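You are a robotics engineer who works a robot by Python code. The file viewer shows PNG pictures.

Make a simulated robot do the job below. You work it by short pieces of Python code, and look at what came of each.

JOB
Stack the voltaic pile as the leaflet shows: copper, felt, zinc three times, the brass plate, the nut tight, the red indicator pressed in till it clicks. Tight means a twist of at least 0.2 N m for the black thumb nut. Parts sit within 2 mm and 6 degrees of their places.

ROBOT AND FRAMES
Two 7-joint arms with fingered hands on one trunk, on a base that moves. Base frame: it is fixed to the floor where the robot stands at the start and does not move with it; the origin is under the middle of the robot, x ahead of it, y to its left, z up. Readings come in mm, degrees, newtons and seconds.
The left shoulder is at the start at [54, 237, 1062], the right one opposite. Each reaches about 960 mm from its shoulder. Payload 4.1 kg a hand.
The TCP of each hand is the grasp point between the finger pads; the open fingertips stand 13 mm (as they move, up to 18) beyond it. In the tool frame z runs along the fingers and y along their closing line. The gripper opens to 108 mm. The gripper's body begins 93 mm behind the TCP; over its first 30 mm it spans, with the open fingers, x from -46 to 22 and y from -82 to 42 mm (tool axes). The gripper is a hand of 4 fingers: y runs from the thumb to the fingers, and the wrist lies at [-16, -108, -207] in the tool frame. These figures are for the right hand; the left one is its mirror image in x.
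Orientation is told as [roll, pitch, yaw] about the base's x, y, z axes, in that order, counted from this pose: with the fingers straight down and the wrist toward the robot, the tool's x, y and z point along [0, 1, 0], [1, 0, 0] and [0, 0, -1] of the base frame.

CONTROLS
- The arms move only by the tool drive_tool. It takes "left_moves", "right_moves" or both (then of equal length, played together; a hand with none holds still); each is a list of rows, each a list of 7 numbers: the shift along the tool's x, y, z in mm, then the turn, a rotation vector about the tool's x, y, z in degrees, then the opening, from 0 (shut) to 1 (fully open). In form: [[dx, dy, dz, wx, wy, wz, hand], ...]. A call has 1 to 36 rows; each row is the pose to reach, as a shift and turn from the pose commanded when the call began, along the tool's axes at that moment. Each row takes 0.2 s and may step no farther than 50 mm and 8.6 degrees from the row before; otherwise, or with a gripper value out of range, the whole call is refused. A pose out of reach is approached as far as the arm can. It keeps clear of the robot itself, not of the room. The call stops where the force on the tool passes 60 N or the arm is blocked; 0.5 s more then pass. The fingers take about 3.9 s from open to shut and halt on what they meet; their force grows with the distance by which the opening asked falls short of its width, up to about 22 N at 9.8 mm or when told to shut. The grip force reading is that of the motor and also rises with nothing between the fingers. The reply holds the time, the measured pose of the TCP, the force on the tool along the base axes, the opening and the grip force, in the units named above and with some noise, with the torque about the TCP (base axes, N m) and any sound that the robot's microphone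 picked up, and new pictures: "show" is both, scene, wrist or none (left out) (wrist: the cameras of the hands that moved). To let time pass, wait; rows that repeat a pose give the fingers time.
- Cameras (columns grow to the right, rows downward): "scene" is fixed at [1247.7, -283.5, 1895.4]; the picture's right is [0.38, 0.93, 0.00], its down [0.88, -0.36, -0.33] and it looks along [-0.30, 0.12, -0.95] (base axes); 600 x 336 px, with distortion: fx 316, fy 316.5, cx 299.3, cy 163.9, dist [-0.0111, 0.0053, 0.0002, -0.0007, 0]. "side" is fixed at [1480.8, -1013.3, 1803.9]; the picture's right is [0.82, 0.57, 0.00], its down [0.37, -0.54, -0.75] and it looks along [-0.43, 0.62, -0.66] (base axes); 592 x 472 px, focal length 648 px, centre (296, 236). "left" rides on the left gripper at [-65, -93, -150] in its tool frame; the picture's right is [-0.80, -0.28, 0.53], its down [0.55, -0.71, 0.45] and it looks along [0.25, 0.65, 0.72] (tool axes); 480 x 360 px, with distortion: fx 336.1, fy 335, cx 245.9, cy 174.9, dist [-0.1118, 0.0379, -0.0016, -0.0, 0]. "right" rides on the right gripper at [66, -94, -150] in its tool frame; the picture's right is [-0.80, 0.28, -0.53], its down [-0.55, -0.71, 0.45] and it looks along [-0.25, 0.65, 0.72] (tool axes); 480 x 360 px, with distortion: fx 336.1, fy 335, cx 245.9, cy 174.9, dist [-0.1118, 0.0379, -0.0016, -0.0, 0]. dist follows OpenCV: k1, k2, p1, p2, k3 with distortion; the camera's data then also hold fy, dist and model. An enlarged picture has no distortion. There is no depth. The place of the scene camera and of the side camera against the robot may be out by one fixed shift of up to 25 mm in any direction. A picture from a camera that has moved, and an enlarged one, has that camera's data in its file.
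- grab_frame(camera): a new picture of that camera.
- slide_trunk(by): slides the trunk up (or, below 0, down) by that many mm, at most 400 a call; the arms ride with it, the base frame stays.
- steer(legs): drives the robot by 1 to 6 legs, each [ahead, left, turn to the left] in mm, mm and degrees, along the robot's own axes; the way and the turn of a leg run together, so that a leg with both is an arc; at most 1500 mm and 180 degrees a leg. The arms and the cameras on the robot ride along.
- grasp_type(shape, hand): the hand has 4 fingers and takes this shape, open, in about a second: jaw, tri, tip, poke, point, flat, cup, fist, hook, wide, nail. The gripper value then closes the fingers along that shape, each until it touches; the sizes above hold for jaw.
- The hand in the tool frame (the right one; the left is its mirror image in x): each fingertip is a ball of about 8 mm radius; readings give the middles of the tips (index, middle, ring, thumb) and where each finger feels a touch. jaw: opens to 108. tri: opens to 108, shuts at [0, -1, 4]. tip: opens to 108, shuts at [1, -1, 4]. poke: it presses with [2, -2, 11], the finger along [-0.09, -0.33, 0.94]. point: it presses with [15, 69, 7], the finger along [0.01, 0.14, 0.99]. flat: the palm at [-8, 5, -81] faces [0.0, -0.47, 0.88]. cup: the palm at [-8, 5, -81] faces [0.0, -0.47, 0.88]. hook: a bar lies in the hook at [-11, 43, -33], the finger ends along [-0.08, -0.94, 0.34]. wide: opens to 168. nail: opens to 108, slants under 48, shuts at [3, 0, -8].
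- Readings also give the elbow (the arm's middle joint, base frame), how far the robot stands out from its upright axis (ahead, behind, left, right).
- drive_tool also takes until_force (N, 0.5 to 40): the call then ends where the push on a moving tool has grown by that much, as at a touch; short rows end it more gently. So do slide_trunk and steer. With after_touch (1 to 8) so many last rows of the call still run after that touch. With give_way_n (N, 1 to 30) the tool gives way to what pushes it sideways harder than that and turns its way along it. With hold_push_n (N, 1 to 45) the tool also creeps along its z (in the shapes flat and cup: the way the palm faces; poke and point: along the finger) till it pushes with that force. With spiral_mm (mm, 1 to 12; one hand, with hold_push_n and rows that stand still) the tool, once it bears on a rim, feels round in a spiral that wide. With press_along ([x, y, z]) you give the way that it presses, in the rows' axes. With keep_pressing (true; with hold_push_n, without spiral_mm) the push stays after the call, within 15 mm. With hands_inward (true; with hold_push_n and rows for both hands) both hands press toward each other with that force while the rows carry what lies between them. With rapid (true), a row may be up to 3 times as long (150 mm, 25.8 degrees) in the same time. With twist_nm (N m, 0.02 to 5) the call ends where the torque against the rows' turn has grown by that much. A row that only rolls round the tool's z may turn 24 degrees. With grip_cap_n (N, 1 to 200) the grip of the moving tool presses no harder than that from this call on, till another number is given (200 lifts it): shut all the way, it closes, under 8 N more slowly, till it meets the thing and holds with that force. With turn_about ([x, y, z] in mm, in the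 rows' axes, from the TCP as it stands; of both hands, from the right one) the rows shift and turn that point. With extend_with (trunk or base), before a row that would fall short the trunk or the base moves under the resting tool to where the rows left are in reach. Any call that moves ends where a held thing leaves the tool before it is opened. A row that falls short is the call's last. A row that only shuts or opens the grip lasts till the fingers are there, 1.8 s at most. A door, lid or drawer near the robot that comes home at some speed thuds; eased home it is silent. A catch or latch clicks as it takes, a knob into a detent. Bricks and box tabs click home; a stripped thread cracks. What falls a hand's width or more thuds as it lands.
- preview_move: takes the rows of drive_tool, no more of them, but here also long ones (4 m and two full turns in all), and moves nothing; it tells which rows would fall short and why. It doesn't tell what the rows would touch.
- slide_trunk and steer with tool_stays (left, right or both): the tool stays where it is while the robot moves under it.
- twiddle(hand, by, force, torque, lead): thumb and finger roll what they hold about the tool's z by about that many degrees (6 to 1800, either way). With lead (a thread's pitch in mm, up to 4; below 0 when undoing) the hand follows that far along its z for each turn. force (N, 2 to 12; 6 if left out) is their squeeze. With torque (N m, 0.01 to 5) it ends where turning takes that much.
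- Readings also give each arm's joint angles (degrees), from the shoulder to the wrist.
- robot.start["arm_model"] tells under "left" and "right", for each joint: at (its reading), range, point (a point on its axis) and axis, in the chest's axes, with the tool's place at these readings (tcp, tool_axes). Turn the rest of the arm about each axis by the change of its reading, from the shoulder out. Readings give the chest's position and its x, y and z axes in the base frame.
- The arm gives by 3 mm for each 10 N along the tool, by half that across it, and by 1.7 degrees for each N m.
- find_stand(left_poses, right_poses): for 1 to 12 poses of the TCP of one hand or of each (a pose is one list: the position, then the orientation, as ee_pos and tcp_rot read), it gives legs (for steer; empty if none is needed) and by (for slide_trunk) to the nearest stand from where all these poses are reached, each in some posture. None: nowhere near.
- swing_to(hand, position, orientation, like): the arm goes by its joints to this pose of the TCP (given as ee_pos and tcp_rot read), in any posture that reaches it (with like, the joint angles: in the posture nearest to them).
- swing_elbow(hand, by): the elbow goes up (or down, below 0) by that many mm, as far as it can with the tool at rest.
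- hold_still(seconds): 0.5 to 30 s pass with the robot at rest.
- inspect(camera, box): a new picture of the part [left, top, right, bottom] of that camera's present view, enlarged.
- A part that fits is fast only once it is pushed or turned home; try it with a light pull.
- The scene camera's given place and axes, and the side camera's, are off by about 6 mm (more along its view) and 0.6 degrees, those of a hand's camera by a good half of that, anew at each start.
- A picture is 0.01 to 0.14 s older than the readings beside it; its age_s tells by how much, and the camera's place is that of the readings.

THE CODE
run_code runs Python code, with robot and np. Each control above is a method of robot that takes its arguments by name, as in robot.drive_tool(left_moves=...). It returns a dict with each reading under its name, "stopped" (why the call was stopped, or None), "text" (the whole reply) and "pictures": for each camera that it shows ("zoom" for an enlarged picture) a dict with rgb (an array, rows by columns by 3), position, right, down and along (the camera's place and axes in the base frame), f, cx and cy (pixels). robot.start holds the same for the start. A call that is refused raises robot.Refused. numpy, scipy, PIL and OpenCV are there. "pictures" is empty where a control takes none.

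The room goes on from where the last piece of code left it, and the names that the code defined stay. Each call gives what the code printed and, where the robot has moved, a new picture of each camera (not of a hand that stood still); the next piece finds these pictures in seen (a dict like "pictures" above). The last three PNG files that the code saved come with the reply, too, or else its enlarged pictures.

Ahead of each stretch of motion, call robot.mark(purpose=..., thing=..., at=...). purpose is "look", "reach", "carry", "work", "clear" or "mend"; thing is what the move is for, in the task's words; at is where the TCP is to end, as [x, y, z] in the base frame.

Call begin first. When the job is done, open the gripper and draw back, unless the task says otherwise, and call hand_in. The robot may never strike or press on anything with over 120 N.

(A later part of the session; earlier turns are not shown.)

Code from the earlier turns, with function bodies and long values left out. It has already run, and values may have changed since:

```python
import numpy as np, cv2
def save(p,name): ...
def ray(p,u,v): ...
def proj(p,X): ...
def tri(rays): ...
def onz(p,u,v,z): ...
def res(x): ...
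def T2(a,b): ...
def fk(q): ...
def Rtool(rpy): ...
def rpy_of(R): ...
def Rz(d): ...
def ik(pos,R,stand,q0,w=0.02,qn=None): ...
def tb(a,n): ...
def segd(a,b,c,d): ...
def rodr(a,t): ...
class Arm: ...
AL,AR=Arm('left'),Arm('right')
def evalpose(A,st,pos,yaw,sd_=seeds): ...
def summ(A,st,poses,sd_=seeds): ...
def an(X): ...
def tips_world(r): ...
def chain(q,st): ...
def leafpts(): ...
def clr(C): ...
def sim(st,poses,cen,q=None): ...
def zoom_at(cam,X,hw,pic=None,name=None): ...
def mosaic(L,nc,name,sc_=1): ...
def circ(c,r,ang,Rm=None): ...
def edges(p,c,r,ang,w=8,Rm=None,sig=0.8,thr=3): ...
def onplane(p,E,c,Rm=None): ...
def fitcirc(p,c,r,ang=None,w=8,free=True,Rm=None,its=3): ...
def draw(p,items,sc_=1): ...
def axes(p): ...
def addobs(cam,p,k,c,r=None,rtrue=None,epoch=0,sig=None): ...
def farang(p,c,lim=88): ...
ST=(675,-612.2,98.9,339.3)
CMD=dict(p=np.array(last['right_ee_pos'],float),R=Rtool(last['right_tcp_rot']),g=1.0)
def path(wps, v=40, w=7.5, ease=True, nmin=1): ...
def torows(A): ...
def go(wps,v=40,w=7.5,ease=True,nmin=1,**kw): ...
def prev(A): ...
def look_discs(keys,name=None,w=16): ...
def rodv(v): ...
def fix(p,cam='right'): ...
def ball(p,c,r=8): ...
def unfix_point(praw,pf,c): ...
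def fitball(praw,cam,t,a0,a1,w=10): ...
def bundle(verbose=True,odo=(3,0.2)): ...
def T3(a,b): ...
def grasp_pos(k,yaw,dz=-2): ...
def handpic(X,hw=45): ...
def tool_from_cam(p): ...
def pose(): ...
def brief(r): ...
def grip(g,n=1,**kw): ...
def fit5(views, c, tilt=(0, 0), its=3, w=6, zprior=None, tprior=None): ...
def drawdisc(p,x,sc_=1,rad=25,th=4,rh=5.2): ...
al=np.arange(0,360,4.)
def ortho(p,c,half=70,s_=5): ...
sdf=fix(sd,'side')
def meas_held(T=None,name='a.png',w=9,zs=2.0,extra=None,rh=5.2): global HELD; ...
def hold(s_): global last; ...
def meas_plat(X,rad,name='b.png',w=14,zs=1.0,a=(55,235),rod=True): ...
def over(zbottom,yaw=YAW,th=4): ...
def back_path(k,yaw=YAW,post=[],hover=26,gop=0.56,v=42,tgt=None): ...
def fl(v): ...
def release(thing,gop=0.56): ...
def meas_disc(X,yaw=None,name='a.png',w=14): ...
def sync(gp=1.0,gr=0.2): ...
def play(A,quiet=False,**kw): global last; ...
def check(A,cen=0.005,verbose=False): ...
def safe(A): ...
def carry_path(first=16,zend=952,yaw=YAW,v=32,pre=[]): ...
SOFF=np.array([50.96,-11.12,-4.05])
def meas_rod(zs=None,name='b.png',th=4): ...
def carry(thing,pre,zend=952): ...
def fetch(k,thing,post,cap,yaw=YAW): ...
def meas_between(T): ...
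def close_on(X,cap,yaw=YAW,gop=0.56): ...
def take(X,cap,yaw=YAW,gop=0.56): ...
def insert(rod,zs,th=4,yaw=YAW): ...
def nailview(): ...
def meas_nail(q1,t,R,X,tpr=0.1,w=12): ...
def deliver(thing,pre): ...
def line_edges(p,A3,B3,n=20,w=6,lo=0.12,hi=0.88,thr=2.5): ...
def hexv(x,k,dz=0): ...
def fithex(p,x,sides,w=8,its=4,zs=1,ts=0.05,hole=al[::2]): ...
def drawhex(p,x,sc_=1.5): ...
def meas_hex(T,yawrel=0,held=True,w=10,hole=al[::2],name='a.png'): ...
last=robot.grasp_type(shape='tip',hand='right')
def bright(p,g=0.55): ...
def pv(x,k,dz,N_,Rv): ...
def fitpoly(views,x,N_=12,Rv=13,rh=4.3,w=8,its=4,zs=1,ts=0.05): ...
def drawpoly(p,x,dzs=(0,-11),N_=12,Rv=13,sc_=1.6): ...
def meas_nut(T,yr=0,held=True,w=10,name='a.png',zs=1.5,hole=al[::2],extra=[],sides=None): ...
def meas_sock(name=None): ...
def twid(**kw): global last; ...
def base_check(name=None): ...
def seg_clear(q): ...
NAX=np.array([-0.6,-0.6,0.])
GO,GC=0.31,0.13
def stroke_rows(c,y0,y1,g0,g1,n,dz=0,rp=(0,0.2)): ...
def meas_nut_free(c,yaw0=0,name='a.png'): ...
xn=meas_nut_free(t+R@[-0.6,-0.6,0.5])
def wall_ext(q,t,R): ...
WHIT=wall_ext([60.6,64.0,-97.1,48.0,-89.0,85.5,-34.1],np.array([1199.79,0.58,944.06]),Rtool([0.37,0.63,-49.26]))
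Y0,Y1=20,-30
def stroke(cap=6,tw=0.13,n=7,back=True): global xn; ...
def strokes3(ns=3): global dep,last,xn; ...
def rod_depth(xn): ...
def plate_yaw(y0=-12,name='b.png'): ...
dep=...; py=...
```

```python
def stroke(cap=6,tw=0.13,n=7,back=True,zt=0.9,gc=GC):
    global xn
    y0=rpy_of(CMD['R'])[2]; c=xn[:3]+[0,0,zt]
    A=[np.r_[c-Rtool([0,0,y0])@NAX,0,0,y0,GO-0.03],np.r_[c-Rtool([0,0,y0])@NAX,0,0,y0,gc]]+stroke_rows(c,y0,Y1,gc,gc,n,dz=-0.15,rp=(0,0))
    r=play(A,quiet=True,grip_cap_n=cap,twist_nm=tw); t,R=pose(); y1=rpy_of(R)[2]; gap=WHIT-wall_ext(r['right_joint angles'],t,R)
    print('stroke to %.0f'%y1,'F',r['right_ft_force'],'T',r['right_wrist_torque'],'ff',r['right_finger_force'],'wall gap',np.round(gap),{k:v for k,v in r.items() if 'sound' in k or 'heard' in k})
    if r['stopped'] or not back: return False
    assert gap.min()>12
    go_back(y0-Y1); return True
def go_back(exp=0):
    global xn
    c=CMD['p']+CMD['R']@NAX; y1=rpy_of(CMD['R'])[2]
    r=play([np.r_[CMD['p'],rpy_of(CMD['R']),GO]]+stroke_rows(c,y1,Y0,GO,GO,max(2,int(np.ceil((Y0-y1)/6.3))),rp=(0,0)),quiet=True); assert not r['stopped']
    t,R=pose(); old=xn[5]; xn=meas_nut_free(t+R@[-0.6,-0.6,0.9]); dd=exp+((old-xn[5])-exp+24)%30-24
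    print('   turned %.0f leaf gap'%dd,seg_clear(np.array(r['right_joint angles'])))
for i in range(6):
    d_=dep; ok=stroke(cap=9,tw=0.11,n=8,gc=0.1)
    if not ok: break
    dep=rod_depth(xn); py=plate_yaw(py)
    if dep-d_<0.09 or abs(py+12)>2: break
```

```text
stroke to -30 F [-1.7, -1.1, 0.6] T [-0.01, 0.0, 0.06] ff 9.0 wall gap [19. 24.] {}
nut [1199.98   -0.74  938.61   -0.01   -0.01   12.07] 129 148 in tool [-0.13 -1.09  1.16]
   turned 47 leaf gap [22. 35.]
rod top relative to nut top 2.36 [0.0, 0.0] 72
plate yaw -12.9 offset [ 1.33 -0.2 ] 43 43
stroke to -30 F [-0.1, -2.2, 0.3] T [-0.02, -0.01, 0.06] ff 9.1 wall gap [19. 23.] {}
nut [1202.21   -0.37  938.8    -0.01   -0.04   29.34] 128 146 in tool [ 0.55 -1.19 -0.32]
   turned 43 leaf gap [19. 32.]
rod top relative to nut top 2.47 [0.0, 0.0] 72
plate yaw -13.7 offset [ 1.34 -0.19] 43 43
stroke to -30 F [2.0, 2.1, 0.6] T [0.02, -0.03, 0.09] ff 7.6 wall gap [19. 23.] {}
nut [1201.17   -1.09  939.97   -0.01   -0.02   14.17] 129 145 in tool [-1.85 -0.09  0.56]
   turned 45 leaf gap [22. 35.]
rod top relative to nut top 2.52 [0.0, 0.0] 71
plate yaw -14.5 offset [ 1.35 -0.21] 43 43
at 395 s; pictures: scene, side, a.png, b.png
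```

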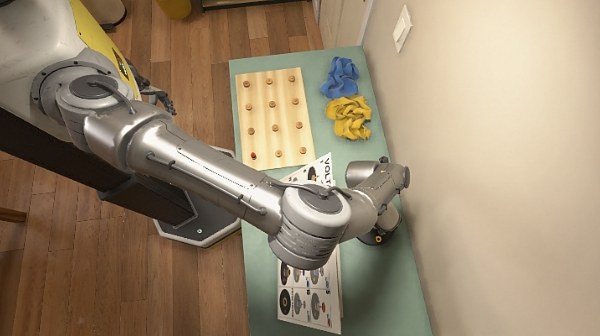

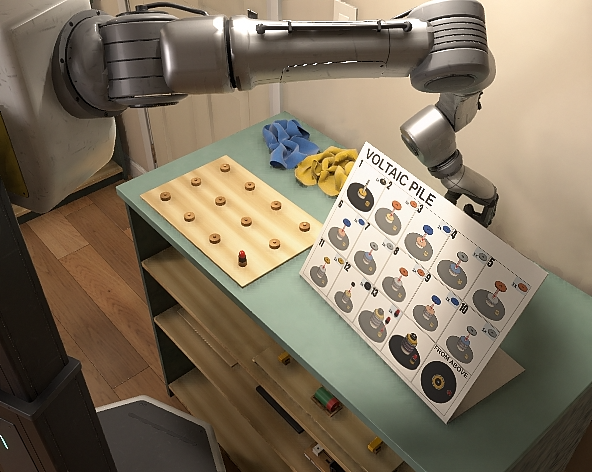

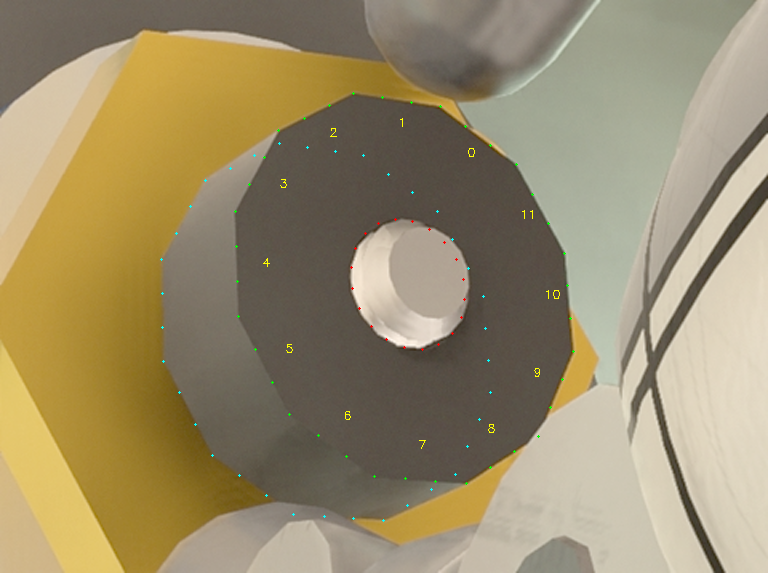

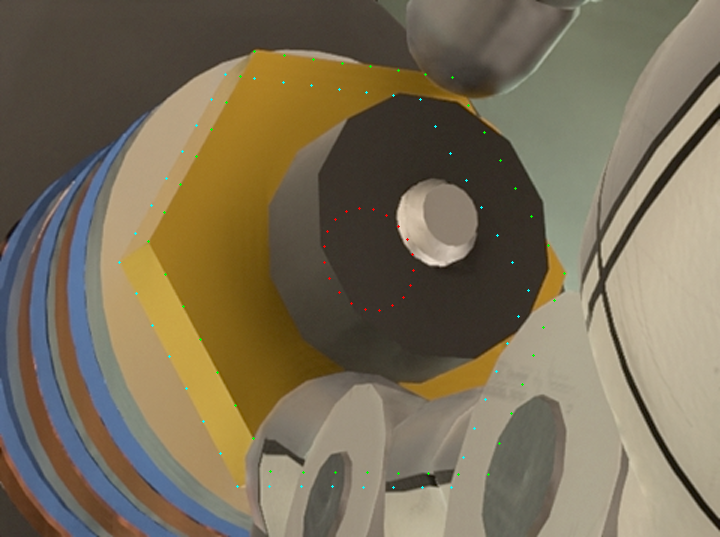

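```python
base_check('c.png')
ok=stroke(cap=18,tw=0.3,n=12,gc=0.0,back=False,zt=0.6); brief(last)
t,R=pose(); save(bright(fix(handpic(t,60)),0.7),'b.png')
x_,T,yr=meas_nut(np.array([-0.6,-0.6,0.6]),0); base_check()
```

```text
socket in scene moved [-0.1   0.06  0.  ] 72
stroke to -29 F [-2.5, -3.1, 0.3] T [-0.04, 0.02, 0.18] ff 17.8 wall gap [22. 27.] {}
t 399.9 pos [1200.61   -3.47  940.99] [  0.     0.   -29.44] err [0. 0. 0.] F [-2.5, -3.1, 0.3] T [-0.04, 0.02, 0.18] w 16.9 ff 17.8 stopped None
   q [  63.   68. -102.   60.  -97.   78.  -41.] sw 51 clr [259, 259, 173, 155, 146] tips [[3.8, 15.1, 4.9], [-8.9, -1.9, -63.7], [-1.7, -19.1, 2.4]]
    {'right_touch': [[3.4, 11.0, 4.9], None, None, [0.7, -13.8, 3.4]], 'stops so far': '1, the hardest at 114 N'}
nut [1198.73    0.26  943.82    2.21    4.21  -23.88] 71 90 in tool [ 2.32 -3.47 -2.83] yaw rel 5.6
socket in scene moved [-0.1   0.07  0.  ] 72
at 400 s; pictures: scene, right, side, c.png, b.png, a.png
```

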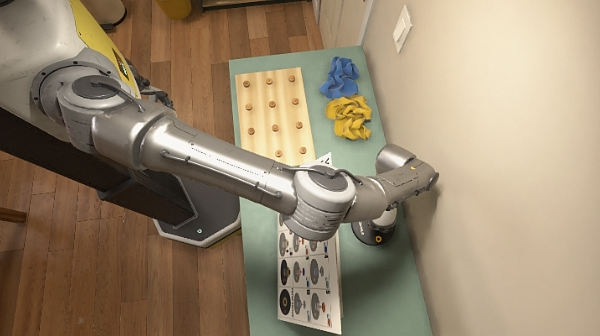

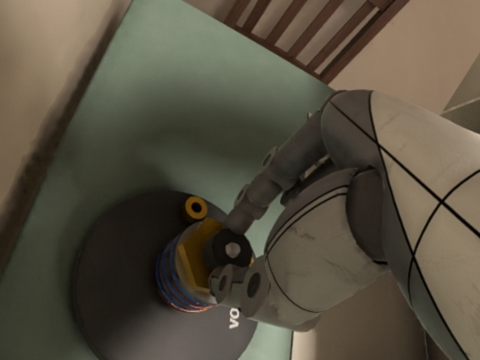

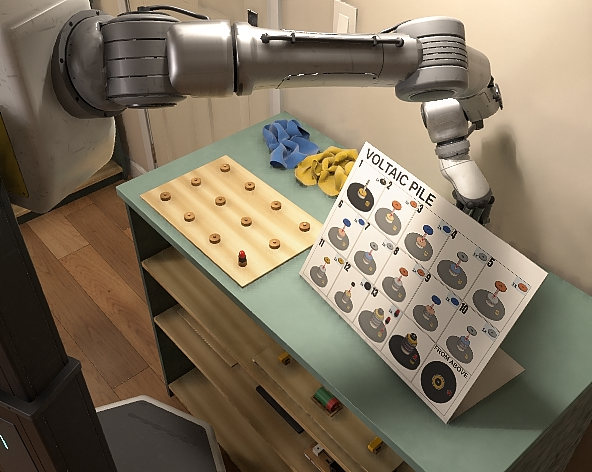

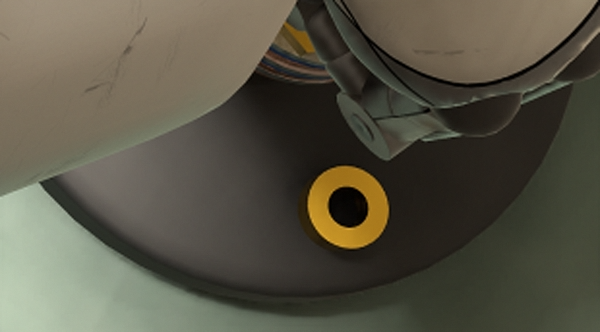

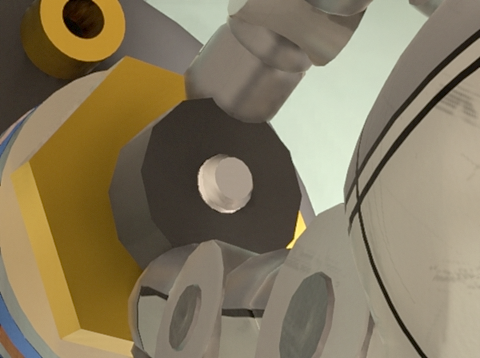

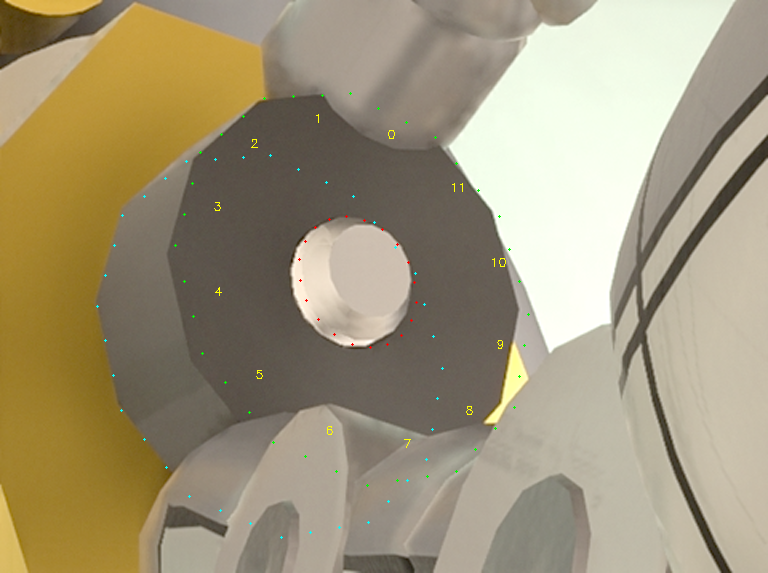

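```python
go_back(42); dep=rod_depth(xn); py=plate_yaw(py); base_check()
```

```text
nut [1200.67   -1.7   938.97   -0.01    0.      7.17] 128 144 in tool [ 0.19 -0.19  1.42]
   turned 37 leaf gap [20. 32.]
rod top relative to nut top 2.58 [0.0, 0.0] 72
plate yaw -15.8 offset [ 1.31 -0.22] 43 43
socket in scene moved [-0.1   0.07  0.  ] 72
at 404 s; pictures: scene, right, side, a.png, b.png
```

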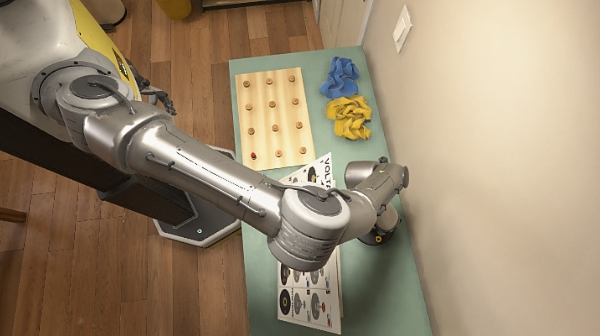

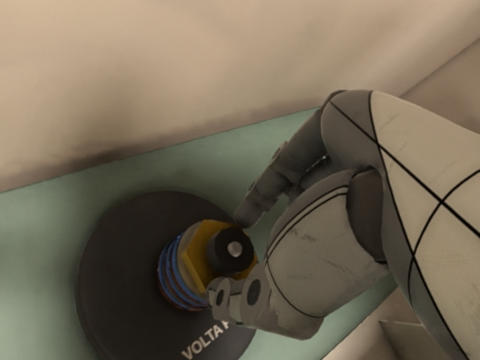

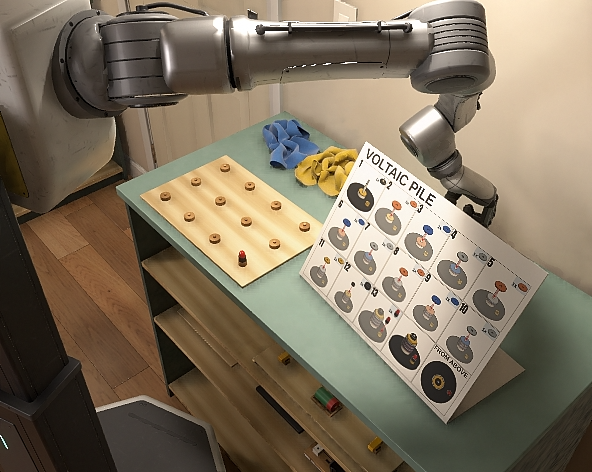

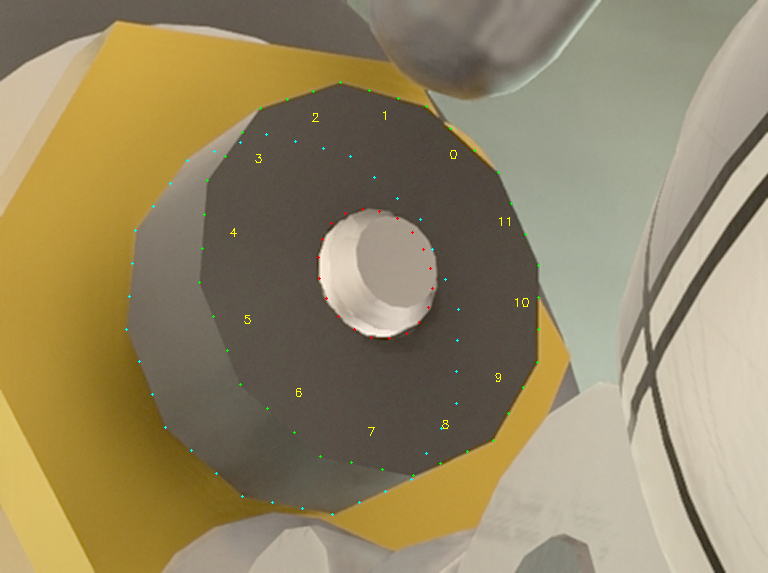

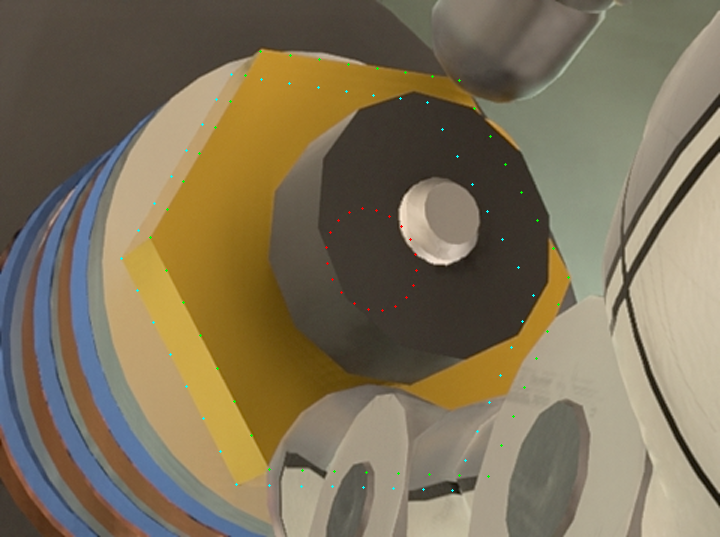

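```python
NAX=np.array([-1.2,-0.6,0.])
ok=stroke(cap=22,tw=0.32,n=9,gc=0.0,back=False,zt=0.5); brief(last)
t,R=pose(); save(bright(fix(handpic(t,60)),0.7),'b.png'); base_check()
```

```text
stroke to -30 F [4.8, 7.1, -0.1] T [0.05, -0.05, 0.27] ff 22.4 wall gap [18. 19.] {}
t 408.6 pos [1203.52    4.5   940.77] [  0.37   0.13 -29.81] err [0. 0. 0.] F [4.8, 7.1, -0.1] T [0.05, -0.05, 0.27] w 18.8 ff 22.4 stopped None
   q [  63.   67. -102.   58.  -97.   78.  -41.] sw 51 clr [257, 257, 175, 160, 152] tips [[1.3, 15.2, 4.9], [-9.1, -1.9, -63.7], [-0.1, -16.4, 1.5]]
    {'right_touch': [[-1.5, 12.6, 4.0], None, None, [-1.0, -11.4, 2.9]], 'stops so far': '1, the hardest at 114 N'}
socket in scene moved [-0.12  0.01  0.  ] 72
at 409 s; pictures: scene, right, side, b.png
```

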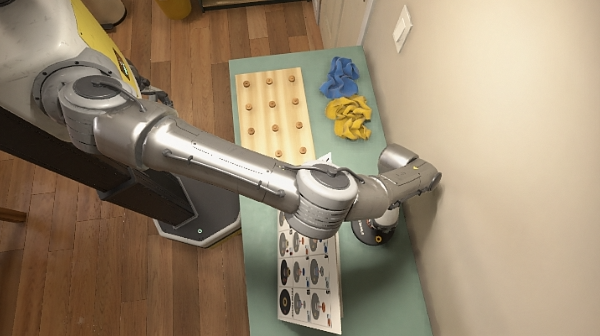

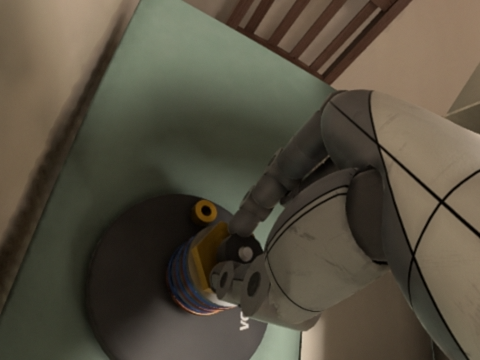

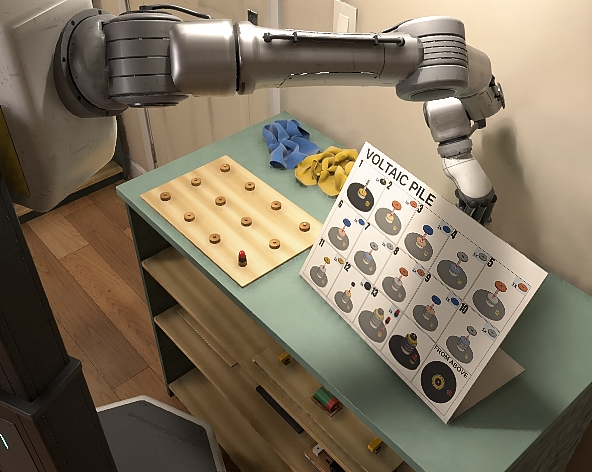

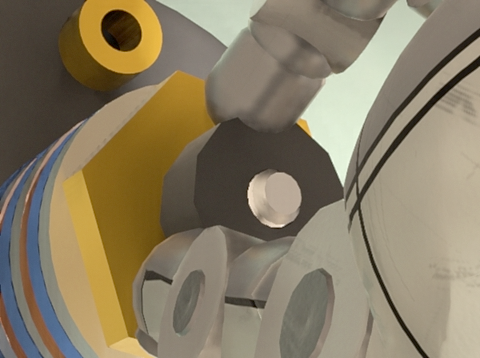

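```python
r=hold(0.5)
r=play([np.r_[CMD['p'],rpy_of(CMD['R']),GO+0.02]]); 
t,R=pose(); old=xn[5]; xn=meas_nut_free(t+R@[-1.2,-0.6,0.5]); print('turned',(old-xn[5])%30,'mod 30'); dep=rod_depth(xn); py=plate_yaw(py); base_check()
```

```text
t 409.1 pos [1203.44    4.48  940.72] [  0.33   0.12 -29.85] err [-0.08 -0.02 -0.04] F [4.5, 6.6, -0.2] T [0.01, -0.05, 0.3] w 18.8 ff 22.3 stopped None
   q [  63.   67. -102.   58.  -97.   78.  -41.] sw 51 clr [257, 257, 175, 160, 152] tips [[1.3, 15.2, 4.9], [-9.1, -1.9, -63.7], [-0.1, -16.4, 1.5]]
    {'right_mean force': [5.11, 7.51, 0.04], 'right_touch': [[-1.3, 12.0, 4.3], None, None, [-0.7, -11.8, 1.9]], 'stops so far': '1, the hardest at 114 N'}
t 411.8 pos [1201.9     4.86  939.22] [  0.24   0.19 -29.27] err [-1.54  0.37 -1.51] F [0.3, -0.5, -0.4] T [-0.02, -0.02, -0.02] w 35.7 ff 0.1 stopped None
   q [  63.   66. -102.   57.  -97.   77.  -42.] sw 51 clr [256, 256, 175, 161, 154] tips [[0.1, 25.4, 4.3], [-8.4, -3.9, -51.7], [-2.1, -26.0, 2.2]]
    {'right_mean force': [0.22, 1.16, -0.66], 'stops so far': '1, the hardest at 114 N'}
nut [1201.09    7.83  941.75   -0.      0.    -19.  ] 24 36 in tool [ 2.21 -2.18 -2.52]
turned 26.162167034458143 mod 30
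rod top relative to nut top 2.83 [0.1, 0.1] 11
plate yaw -16.1 offset [-2.5  -0.57] 26 36
socket in scene moved [-0.13 -0.03  0.  ] 72
at 412 s; pictures: scene, right, side, a.png, b.png
```

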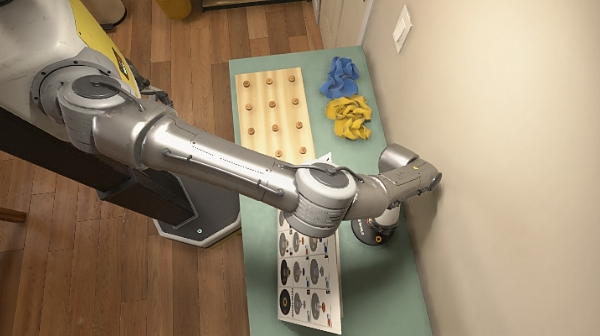

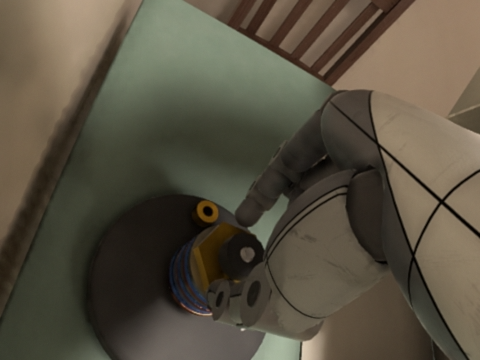

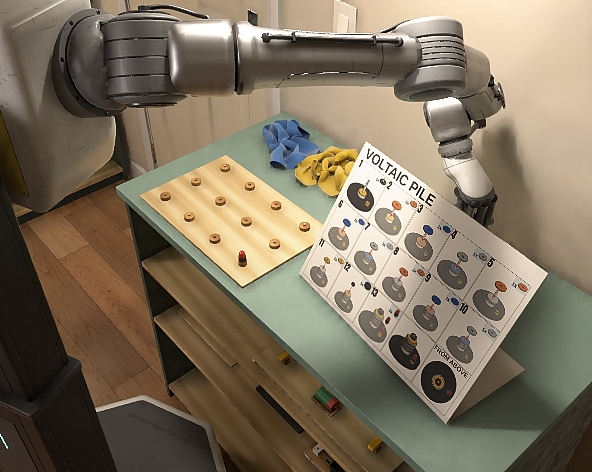

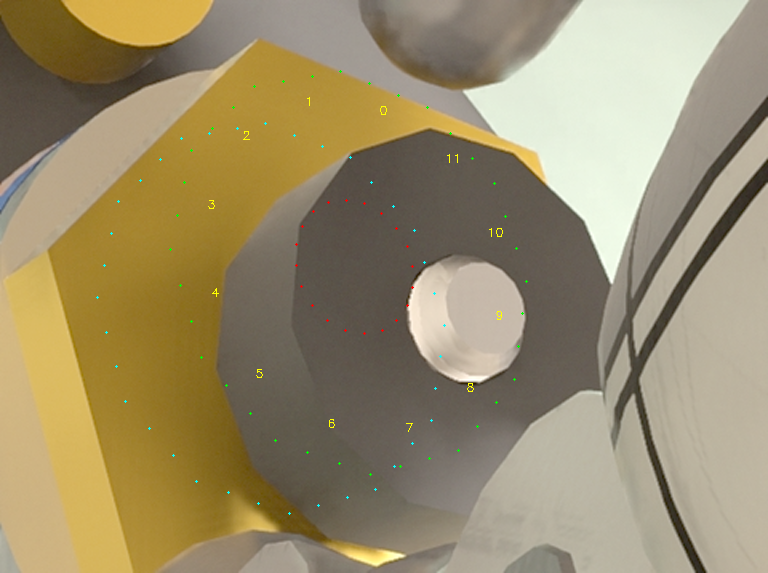

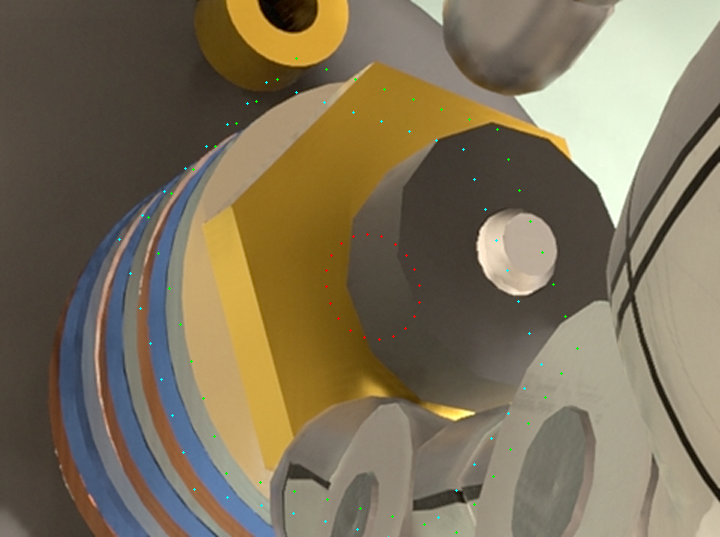

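```python
pf=fix(handpic(t+R@[-1.2,-0.6,0.5],44)); c=onz(pf,467/1.6,318/1.6,t[2]-0.3)
xn=meas_nut_free(c); print('turned',(old-xn[5])%30,'mod 30'); dep=2.5; dep=rod_depth(xn); py=plate_yaw(-16.5)
rr=(xn[:3]-t)/1000; print('r',rr*1000,'twist about nut axis',0.285-(rr[0]*7.3-rr[1]*5.0))
xs=meas_sock(); print('socket direction',np.degrees(np.arctan2(xs[1]-xn[1],xs[0]-xn[0])))
```

```text
nut [1198.57   -1.77  938.77   -0.01    0.    -43.16] 112 136 in tool [-7.41  0.33  0.42]
turned 20.32569555889075 mod 30
rod top relative to nut top 2.66 [0.0, 0.0] 67
plate yaw -19.0 offset [ 1.1  -0.66] 43 43
r [-3.34 -6.62 -0.45] twist about nut axis 0.27625119268616083
socket [1249.65  -13.06  877.95] 138 138 -> rod [1198.69   -1.94]
socket direction -12.471221323385642
at 412 s; pictures: a.png, b.png
```

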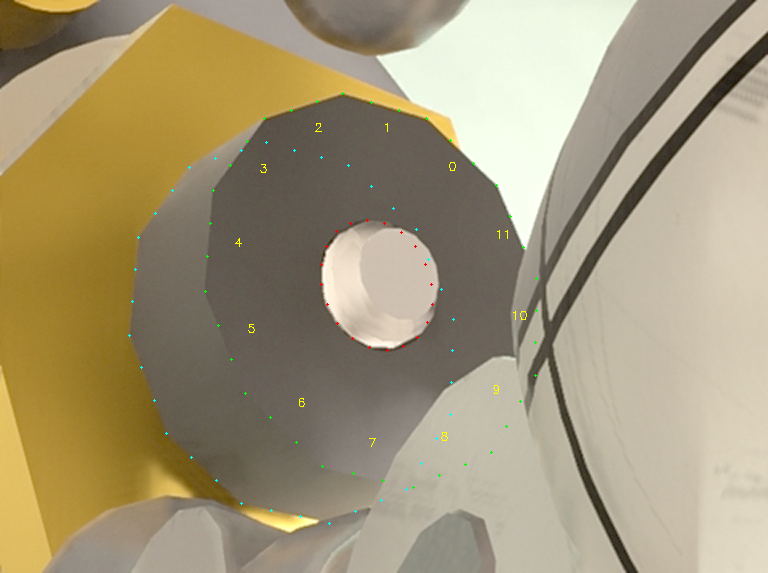

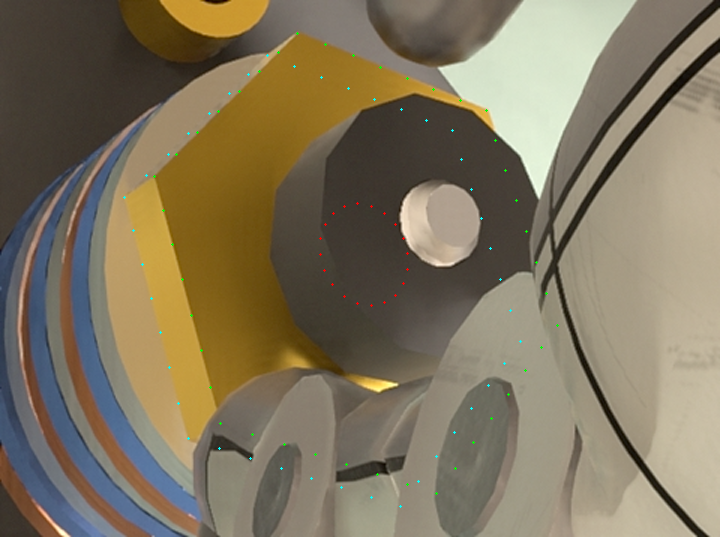

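```python
robot.mark(purpose='mend',thing='brass plate',at=[1200,-2,921])
sync(1,0.6); NAX=np.array([-1.3,-0.6,0.]); c=xn[:3].copy(); YS=-26
def at(c,z,y_): return np.r_[c[:2],z]-Rtool([0,0,y_])@NAX
A=[np.r_[CMD['p']+(at(c,c[2]+0.5,YS)-CMD['p'])*u,0,0,-29.3+3.3*u,0.33+0.23*u] for u in(0.2,0.4,0.6,0.8,1)]+[np.r_[at(c,c[2]-dz,YS),0,0,YS,0.56] for dz in(2,7,12,16,17.7)]
r=play(A); t,R=pose(); print(WHIT-wall_ext(r['right_joint angles'],t,R))
def plate_now(y0,name='b.png'):
    t,R=pose(); yaw=rpy_of(R)[2]; best=None; c0=t+R@[-1.3,-0.6,-4.5]; pf=bright(fix(handpic(c0,66)),0.75)
    sides=[(k,0,.2,.8) for k in range(6) if 25<(y0+60*k-yaw)%360<150]
    for dx in(-2,0,2):
        for dy in(-2,0,2):
            for da in (-3,3):
                x,n,N=fithex(pf,np.r_[c0+[dx,dy,0],0,0,y0+da],sides,w=9,hole=[],zs=0.05)
                col=[pf['rgb'][int(v),int(u)].astype(float) for u,v in np.clip(proj(pf,[x[:3]+0.93*((hexv(x,k)+hexv(x,k+1))/2-x[:3]) for k,_,_,_ in sides]),0,[479,357])]
                sc_=n+10*sum(c_[0]>1.6*c_[2] for c_ in col)-np.linalg.norm(x[:2]-c0[:2])
                if best is None or sc_>best[0]: best=(sc_,x,n,N)
    _,x,n,N=best; print('plate yaw %.1f'%x[5],'in tool',R.T@(x[:3]-t),n,N); save(drawhex(pf,x),name); return x[5]
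py=plate_now(py)
```

```text
t 414.3 pos [1200.86   -6.51  923.14] [ -0.37   0.17 -26.55] err [ 1.18 -5.65  2.08] F [-0.2, -0.3, 0.1] T [0.03, -0.03, 0.05] w 59.6 ff 0.1 stopped None
   q [  62.   66. -102.   59.  -98.   75.  -42.] sw 50 clr [250, 250, 159, 144, 142] tips [[0.5, 38.3, 4.0], [-8.9, -3.8, -50.7], [-3.8, -38.0, 3.1]]
    {'stops so far': '1, the hardest at 114 N'}
[27.5  34.21]
plate yaw -17.9 in tool [ 3.9  -1.58 -4.53] 36 36
at 414 s; pictures: scene, right, side, b.png
```

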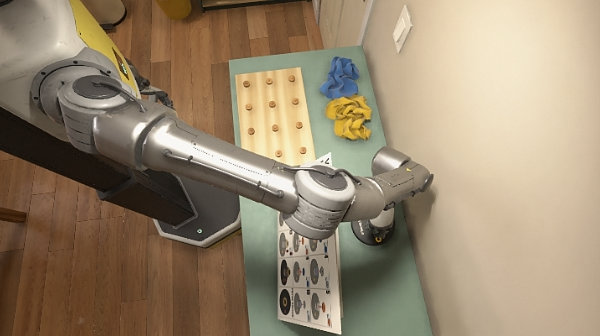

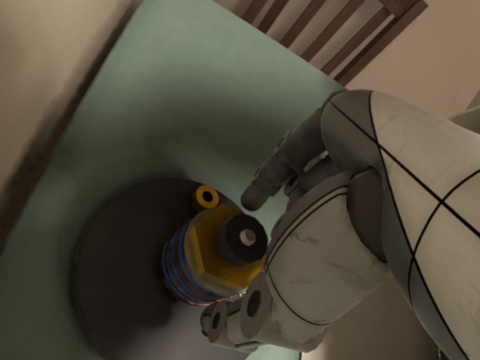

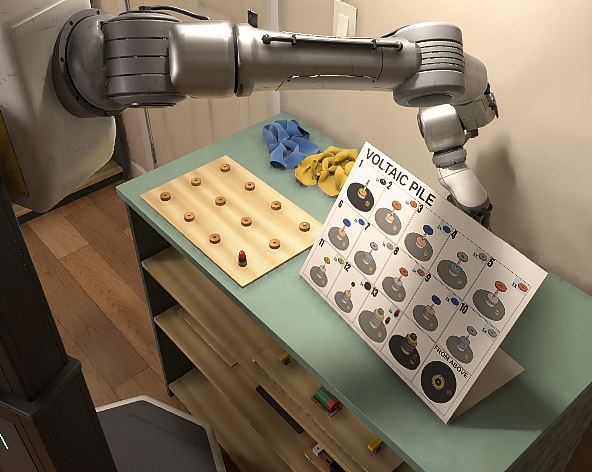

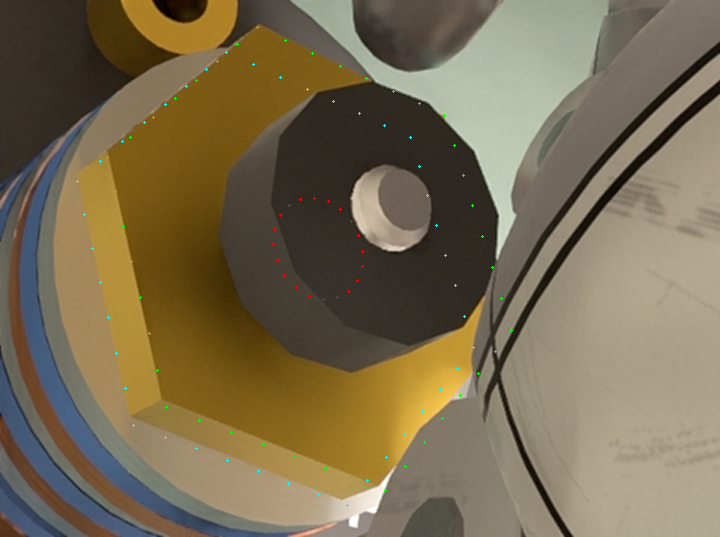

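```python
def stack_state(T,py,name='b.png',sides=None):
    t,R=pose(); yaw=rpy_of(R)[2]; c0=t+R@T; pf=bright(fix(handpic(c0+[0,0,4],62)),0.7)
    sides=sides or [(0,0,.62,.92),(1,0,.1,.9),(2,0,.1,.9),(3,0,.1,.6)]
    x,n,N=fithex(pf,np.r_[c0,0,0,py],sides,w=12,hole=[],zs=0.05)
    x,n,N=fithex(pf,x,sides+[(2,-7,.1,.9)],w=4,hole=[],zs=2)
    best=None
    for dy in(-10,0,10):
        y,n2,N2=fitpoly([(pf,[(0,0),(1,0),(2,0),(-1,0),(4,-10.3),(5,-10.3),(6,-10.3)],[])],np.r_[x[:3]+[-0.3,0,13],0,0,yaw+dy],w=10,its=5,zs=0.05)
        if best is None or n2>best[1]: best=(y,n2,N2)
    y=best[0]; Xs=np.r_[y[:2],x[2]-43]+SOFF; p1=fix(handpic(Xs,40))
    xs,n3,N3=fit5([(p1,[(9.05,0,al),(4.52,0,al[::2])])],Xs,w=8,its=4,zprior=(Xs[2],0.01),tprior=0.01); sdir=np.degrees(np.arctan2(xs[1]-y[1],xs[0]-y[0]))
    print('plate',x,n,N,'in tool',R.T@(x[:3]-t),'\n nut',y,best[1:],'socket dir %.2f'%sdir,n3,N3,'| plate-socket %.2f'%(x[5]-sdir),'nut-socket %.1f'%((y[5]-sdir)%30))
    mosaic([drawhex(pf,x),drawpoly(pf,y,dzs=(0,-10.3),sc_=1.5)],2,name); return x,y
xp,xn=stack_state(np.array([3.9,-1.58,-4.5]),-18)
```

```text
plate [1201.93   -2.64  926.7     0.01   -0.    -18.86] 103 103 in tool [ 3.91 -0.78 -3.58] 
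 nut [1201.31   -2.73  940.19   -0.     -0.    -43.41] (72, 73) socket dir -12.14 138 138 | plate-socket -6.72 nut-socket 28.7
at 414 s; pictures: b.png
```

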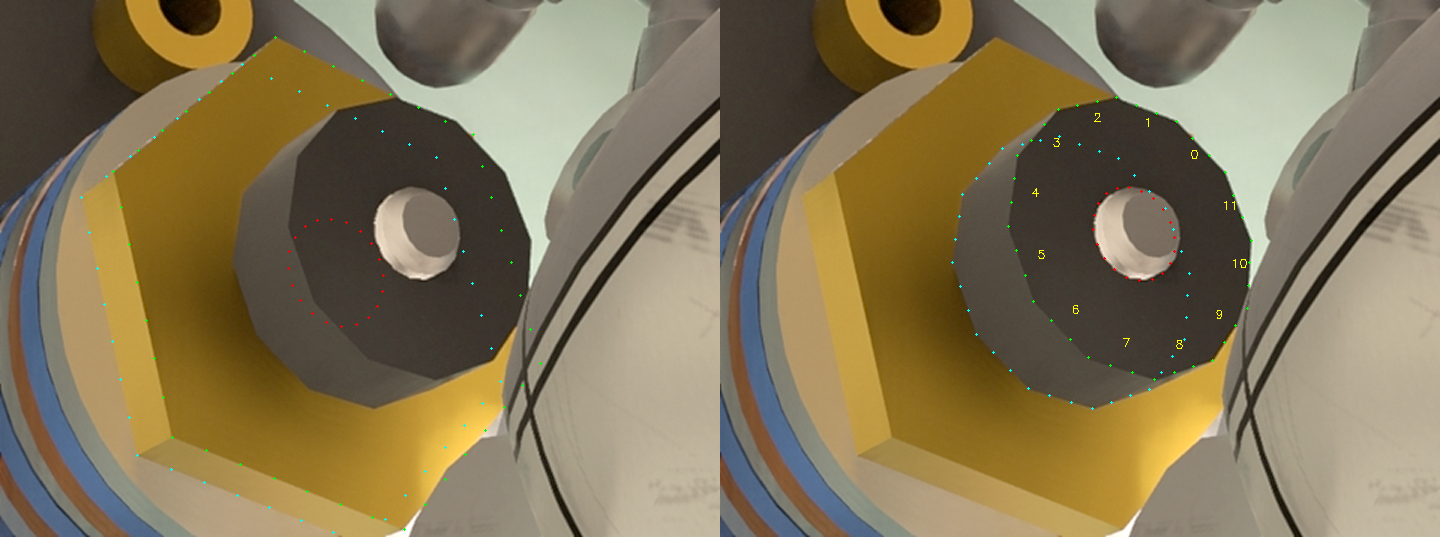

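```python
c=np.r_[(xp[:2]+xn[:2])/2,xp[2]-4.8]; y0=rpy_of(CMD['R'])[2]
e=c-Rtool([0,0,y0])@NAX
A=[np.r_[(CMD['p']+e)/2,0,0,y0,0.55],np.r_[e,0,0,y0,0.52],np.r_[e,0,0,y0,0.3]]+stroke_rows(c,y0,y0+16,0.3,0.3,5,rp=(0,0))
r=play(A,grip_cap_n=16)
xp,xn=stack_state(np.array([-1.1,-0.3,-4.8]),-14,sides=[(0,0,.7,.92),(1,0,.1,.9),(2,0,.1,.9),(3,0,.05,.25)]); base_check()
```

```text
t 417.3 pos [1201.11   -1.11  921.78] [ -0.33   0.12 -10.86] err [-1.33  0.4  -0.12] F [1.6, -2.1, 3.8] T [0.01, 0.04, -0.05] w 43.3 ff 15.8 stopped None
   q [  63.   69. -104.   66. -106.   69.  -48.] sw 48 clr [263, 263, 153, 121, 121] tips [[1.2, 27.4, 3.9], [-8.7, -2.1, -63.8], [-2.7, -31.7, 3.1]]
    {'right_touch': [[0.1, 21.4, 3.5], None, None, [-2.0, -25.0, 5.7]], 'stops so far': '1, the hardest at 114 N'}
plate [1199.86   -1.2   925.65   -0.01   -0.01  -17.69] 102 103 in tool [-0.34 -1.22 -3.86] 
 nut [1199.56   -1.44  938.67   -0.01   -0.01  -11.82] (72, 73) socket dir -12.24 76 80 | plate-socket -5.44 nut-socket 0.4
socket in scene moved [-0.13 -0.01  0.  ] 72
at 417 s; pictures: scene, right, side, b.png
```

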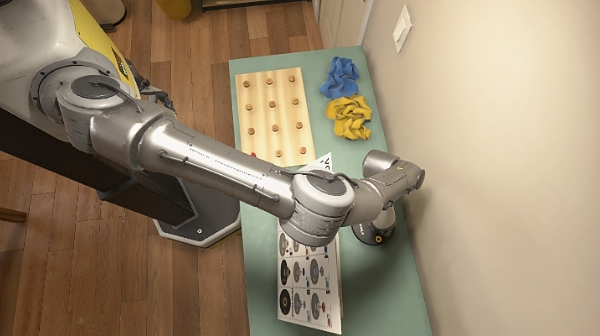

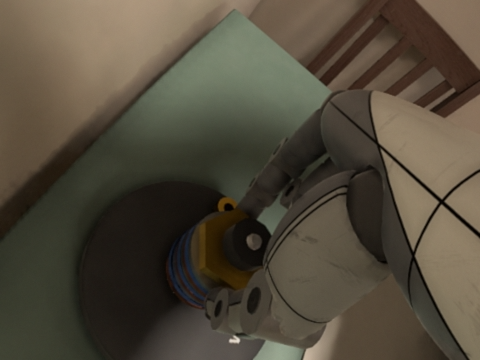

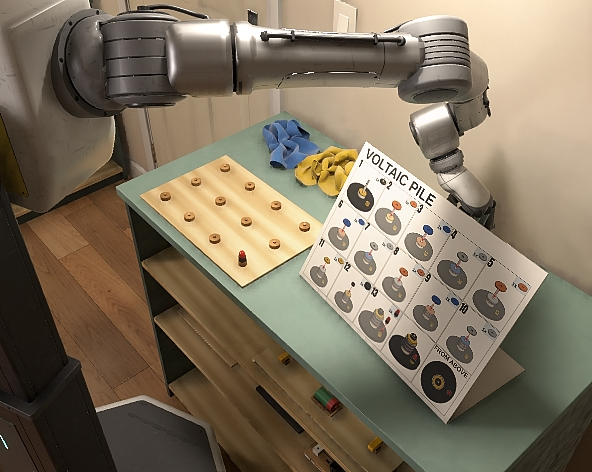

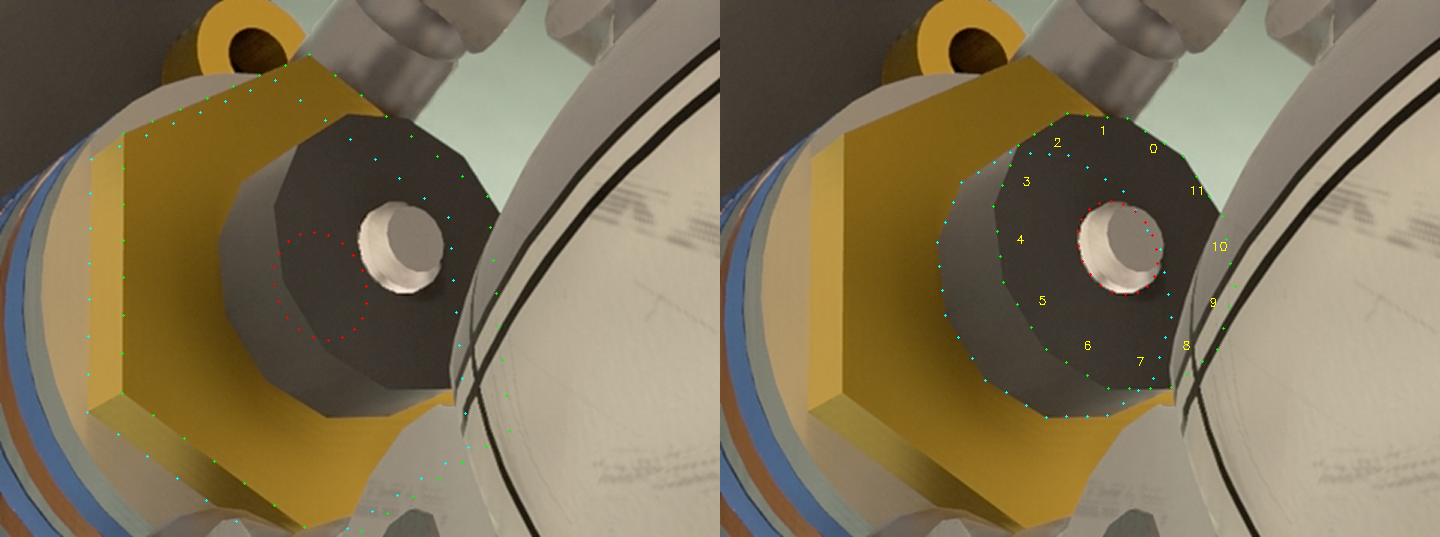

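```python
o=np.array([ST[0],ST[1],1055+ST[3]]); q=np.array(last['right_joint angles'])
for y_ in range(-10,21,5):
    q,e=AR.ik(Rz(ST[2]).T@(CMD['p']-o),Rz(ST[2]).T@Rtool([0,0,y_]),q,30,0.005); print(y_,seg_clear(q))
    if y_==10: g10=seg_clear(q).min()
assert g10>=19
NAX=np.array([-0.6,-1.2,0.]); c=CMD['p']+CMD['R']@NAX; y0=rpy_of(CMD['R'])[2]
r=play(stroke_rows(c,y0,10,0.25,0.25,6,rp=(0,0)),grip_cap_n=22)
xp,xn=stack_state(np.array([-0.4,-1.2,-3.9]),-14,sides=[(1,0,.3,.9),(2,0,.1,.9),(3,0,.05,.5)]); base_check()
```

```text
-10 [53. 74.]
-5 [45. 65.]
0 [37. 56.]
5 [30. 48.]
10 [23. 40.]
15 [17. 32.]
20 [13. 26.]
t 419.1 pos [1201.38    0.72  925.22] [ 0.2  -0.27  8.98] err [0.48 1.41 3.44] F [2.9, 1.6, 13.3] T [-0.02, -0.01, -0.32] w 38.4 ff 16.7 stopped None
   q [  64.   73. -106.   75. -118.   60.  -54.] sw 45 clr [282, 282, 140, 89, 89] tips [[-1.7, 24.6, 4.3], [-9.8, -3.3, -61.3], [-1.7, -27.7, 2.7]]
    {'right_touch': [[-0.6, 21.1, 5.6], None, None, [-2.5, -24.1, 4.8]], 'stops so far': '1, the hardest at 114 N'}
plate [1200.43   -1.47  925.45    0.      0.    -15.53] 83 83 in tool [-2.02 -1.28 -0.25] 
 nut [1200.26   -1.56  938.47    0.     -0.     19.84] (73, 73) socket dir -11.73 24 31 | plate-socket -3.80 nut-socket 1.6
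socket in scene moved [-0.13 -0.01  0.  ] 72
at 419 s; pictures: scene, right, side, b.png
```

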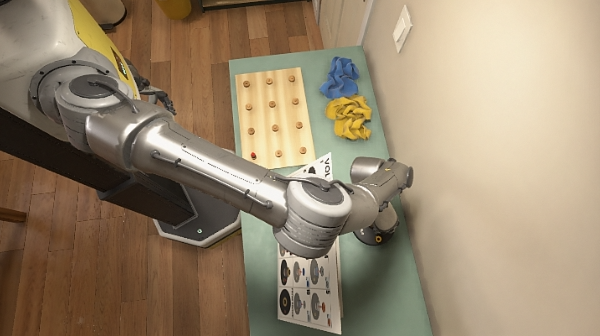

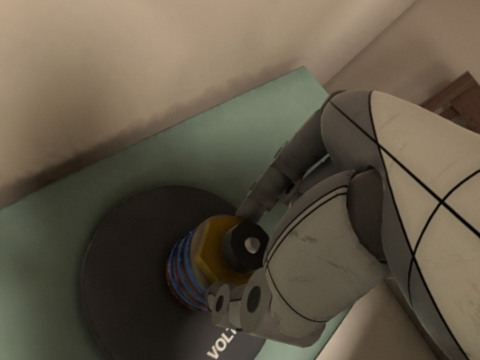

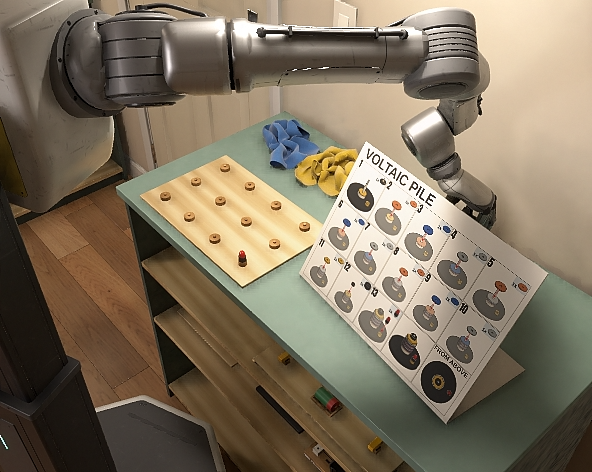

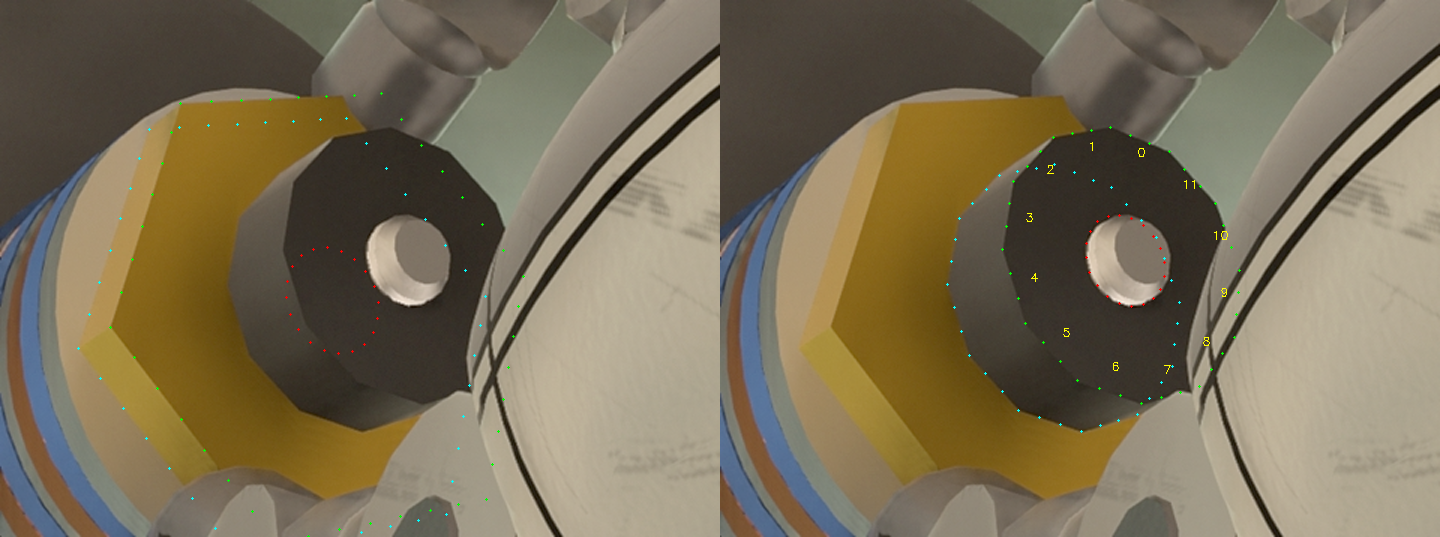

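```python
import inspect as _i
print('GC',GC,'GO',GO,'NAX',NAX,'Y0',Y0,'Y1',Y1,'xn',xn)
t,R=pose(); print(t,rpy_of(R))
x,y=stack_state(np.array([-0.8,-1.2,0.0]),-15.5)
z1=zoom_at('side',np.array([1200,-2,915.]),50,sdf,'c.png')
p=robot.grab_frame(camera='right')['pictures']['right']; save(p['rgb'],'d.png')
```

```text
GC 0.13 GO 0.31 NAX [-0.6 -1.2  0. ] Y0 20 Y1 -30 xn [1200.26   -1.56  938.47    0.     -0.     19.84]
[1201.38    0.72  925.22] [ 0.2  -0.27  8.98]
plate [1200.68   -1.53  925.03    0.01    0.    -15.49] 85 90 in tool [-2.12 -1.04  0.18] 
 nut [1200.21   -1.54  938.53    0.     -0.     19.97] (72, 73) socket dir -11.50 25 29 | plate-socket -3.99 nut-socket 1.5
at 419 s; pictures: b.png, c.png, d.png
```

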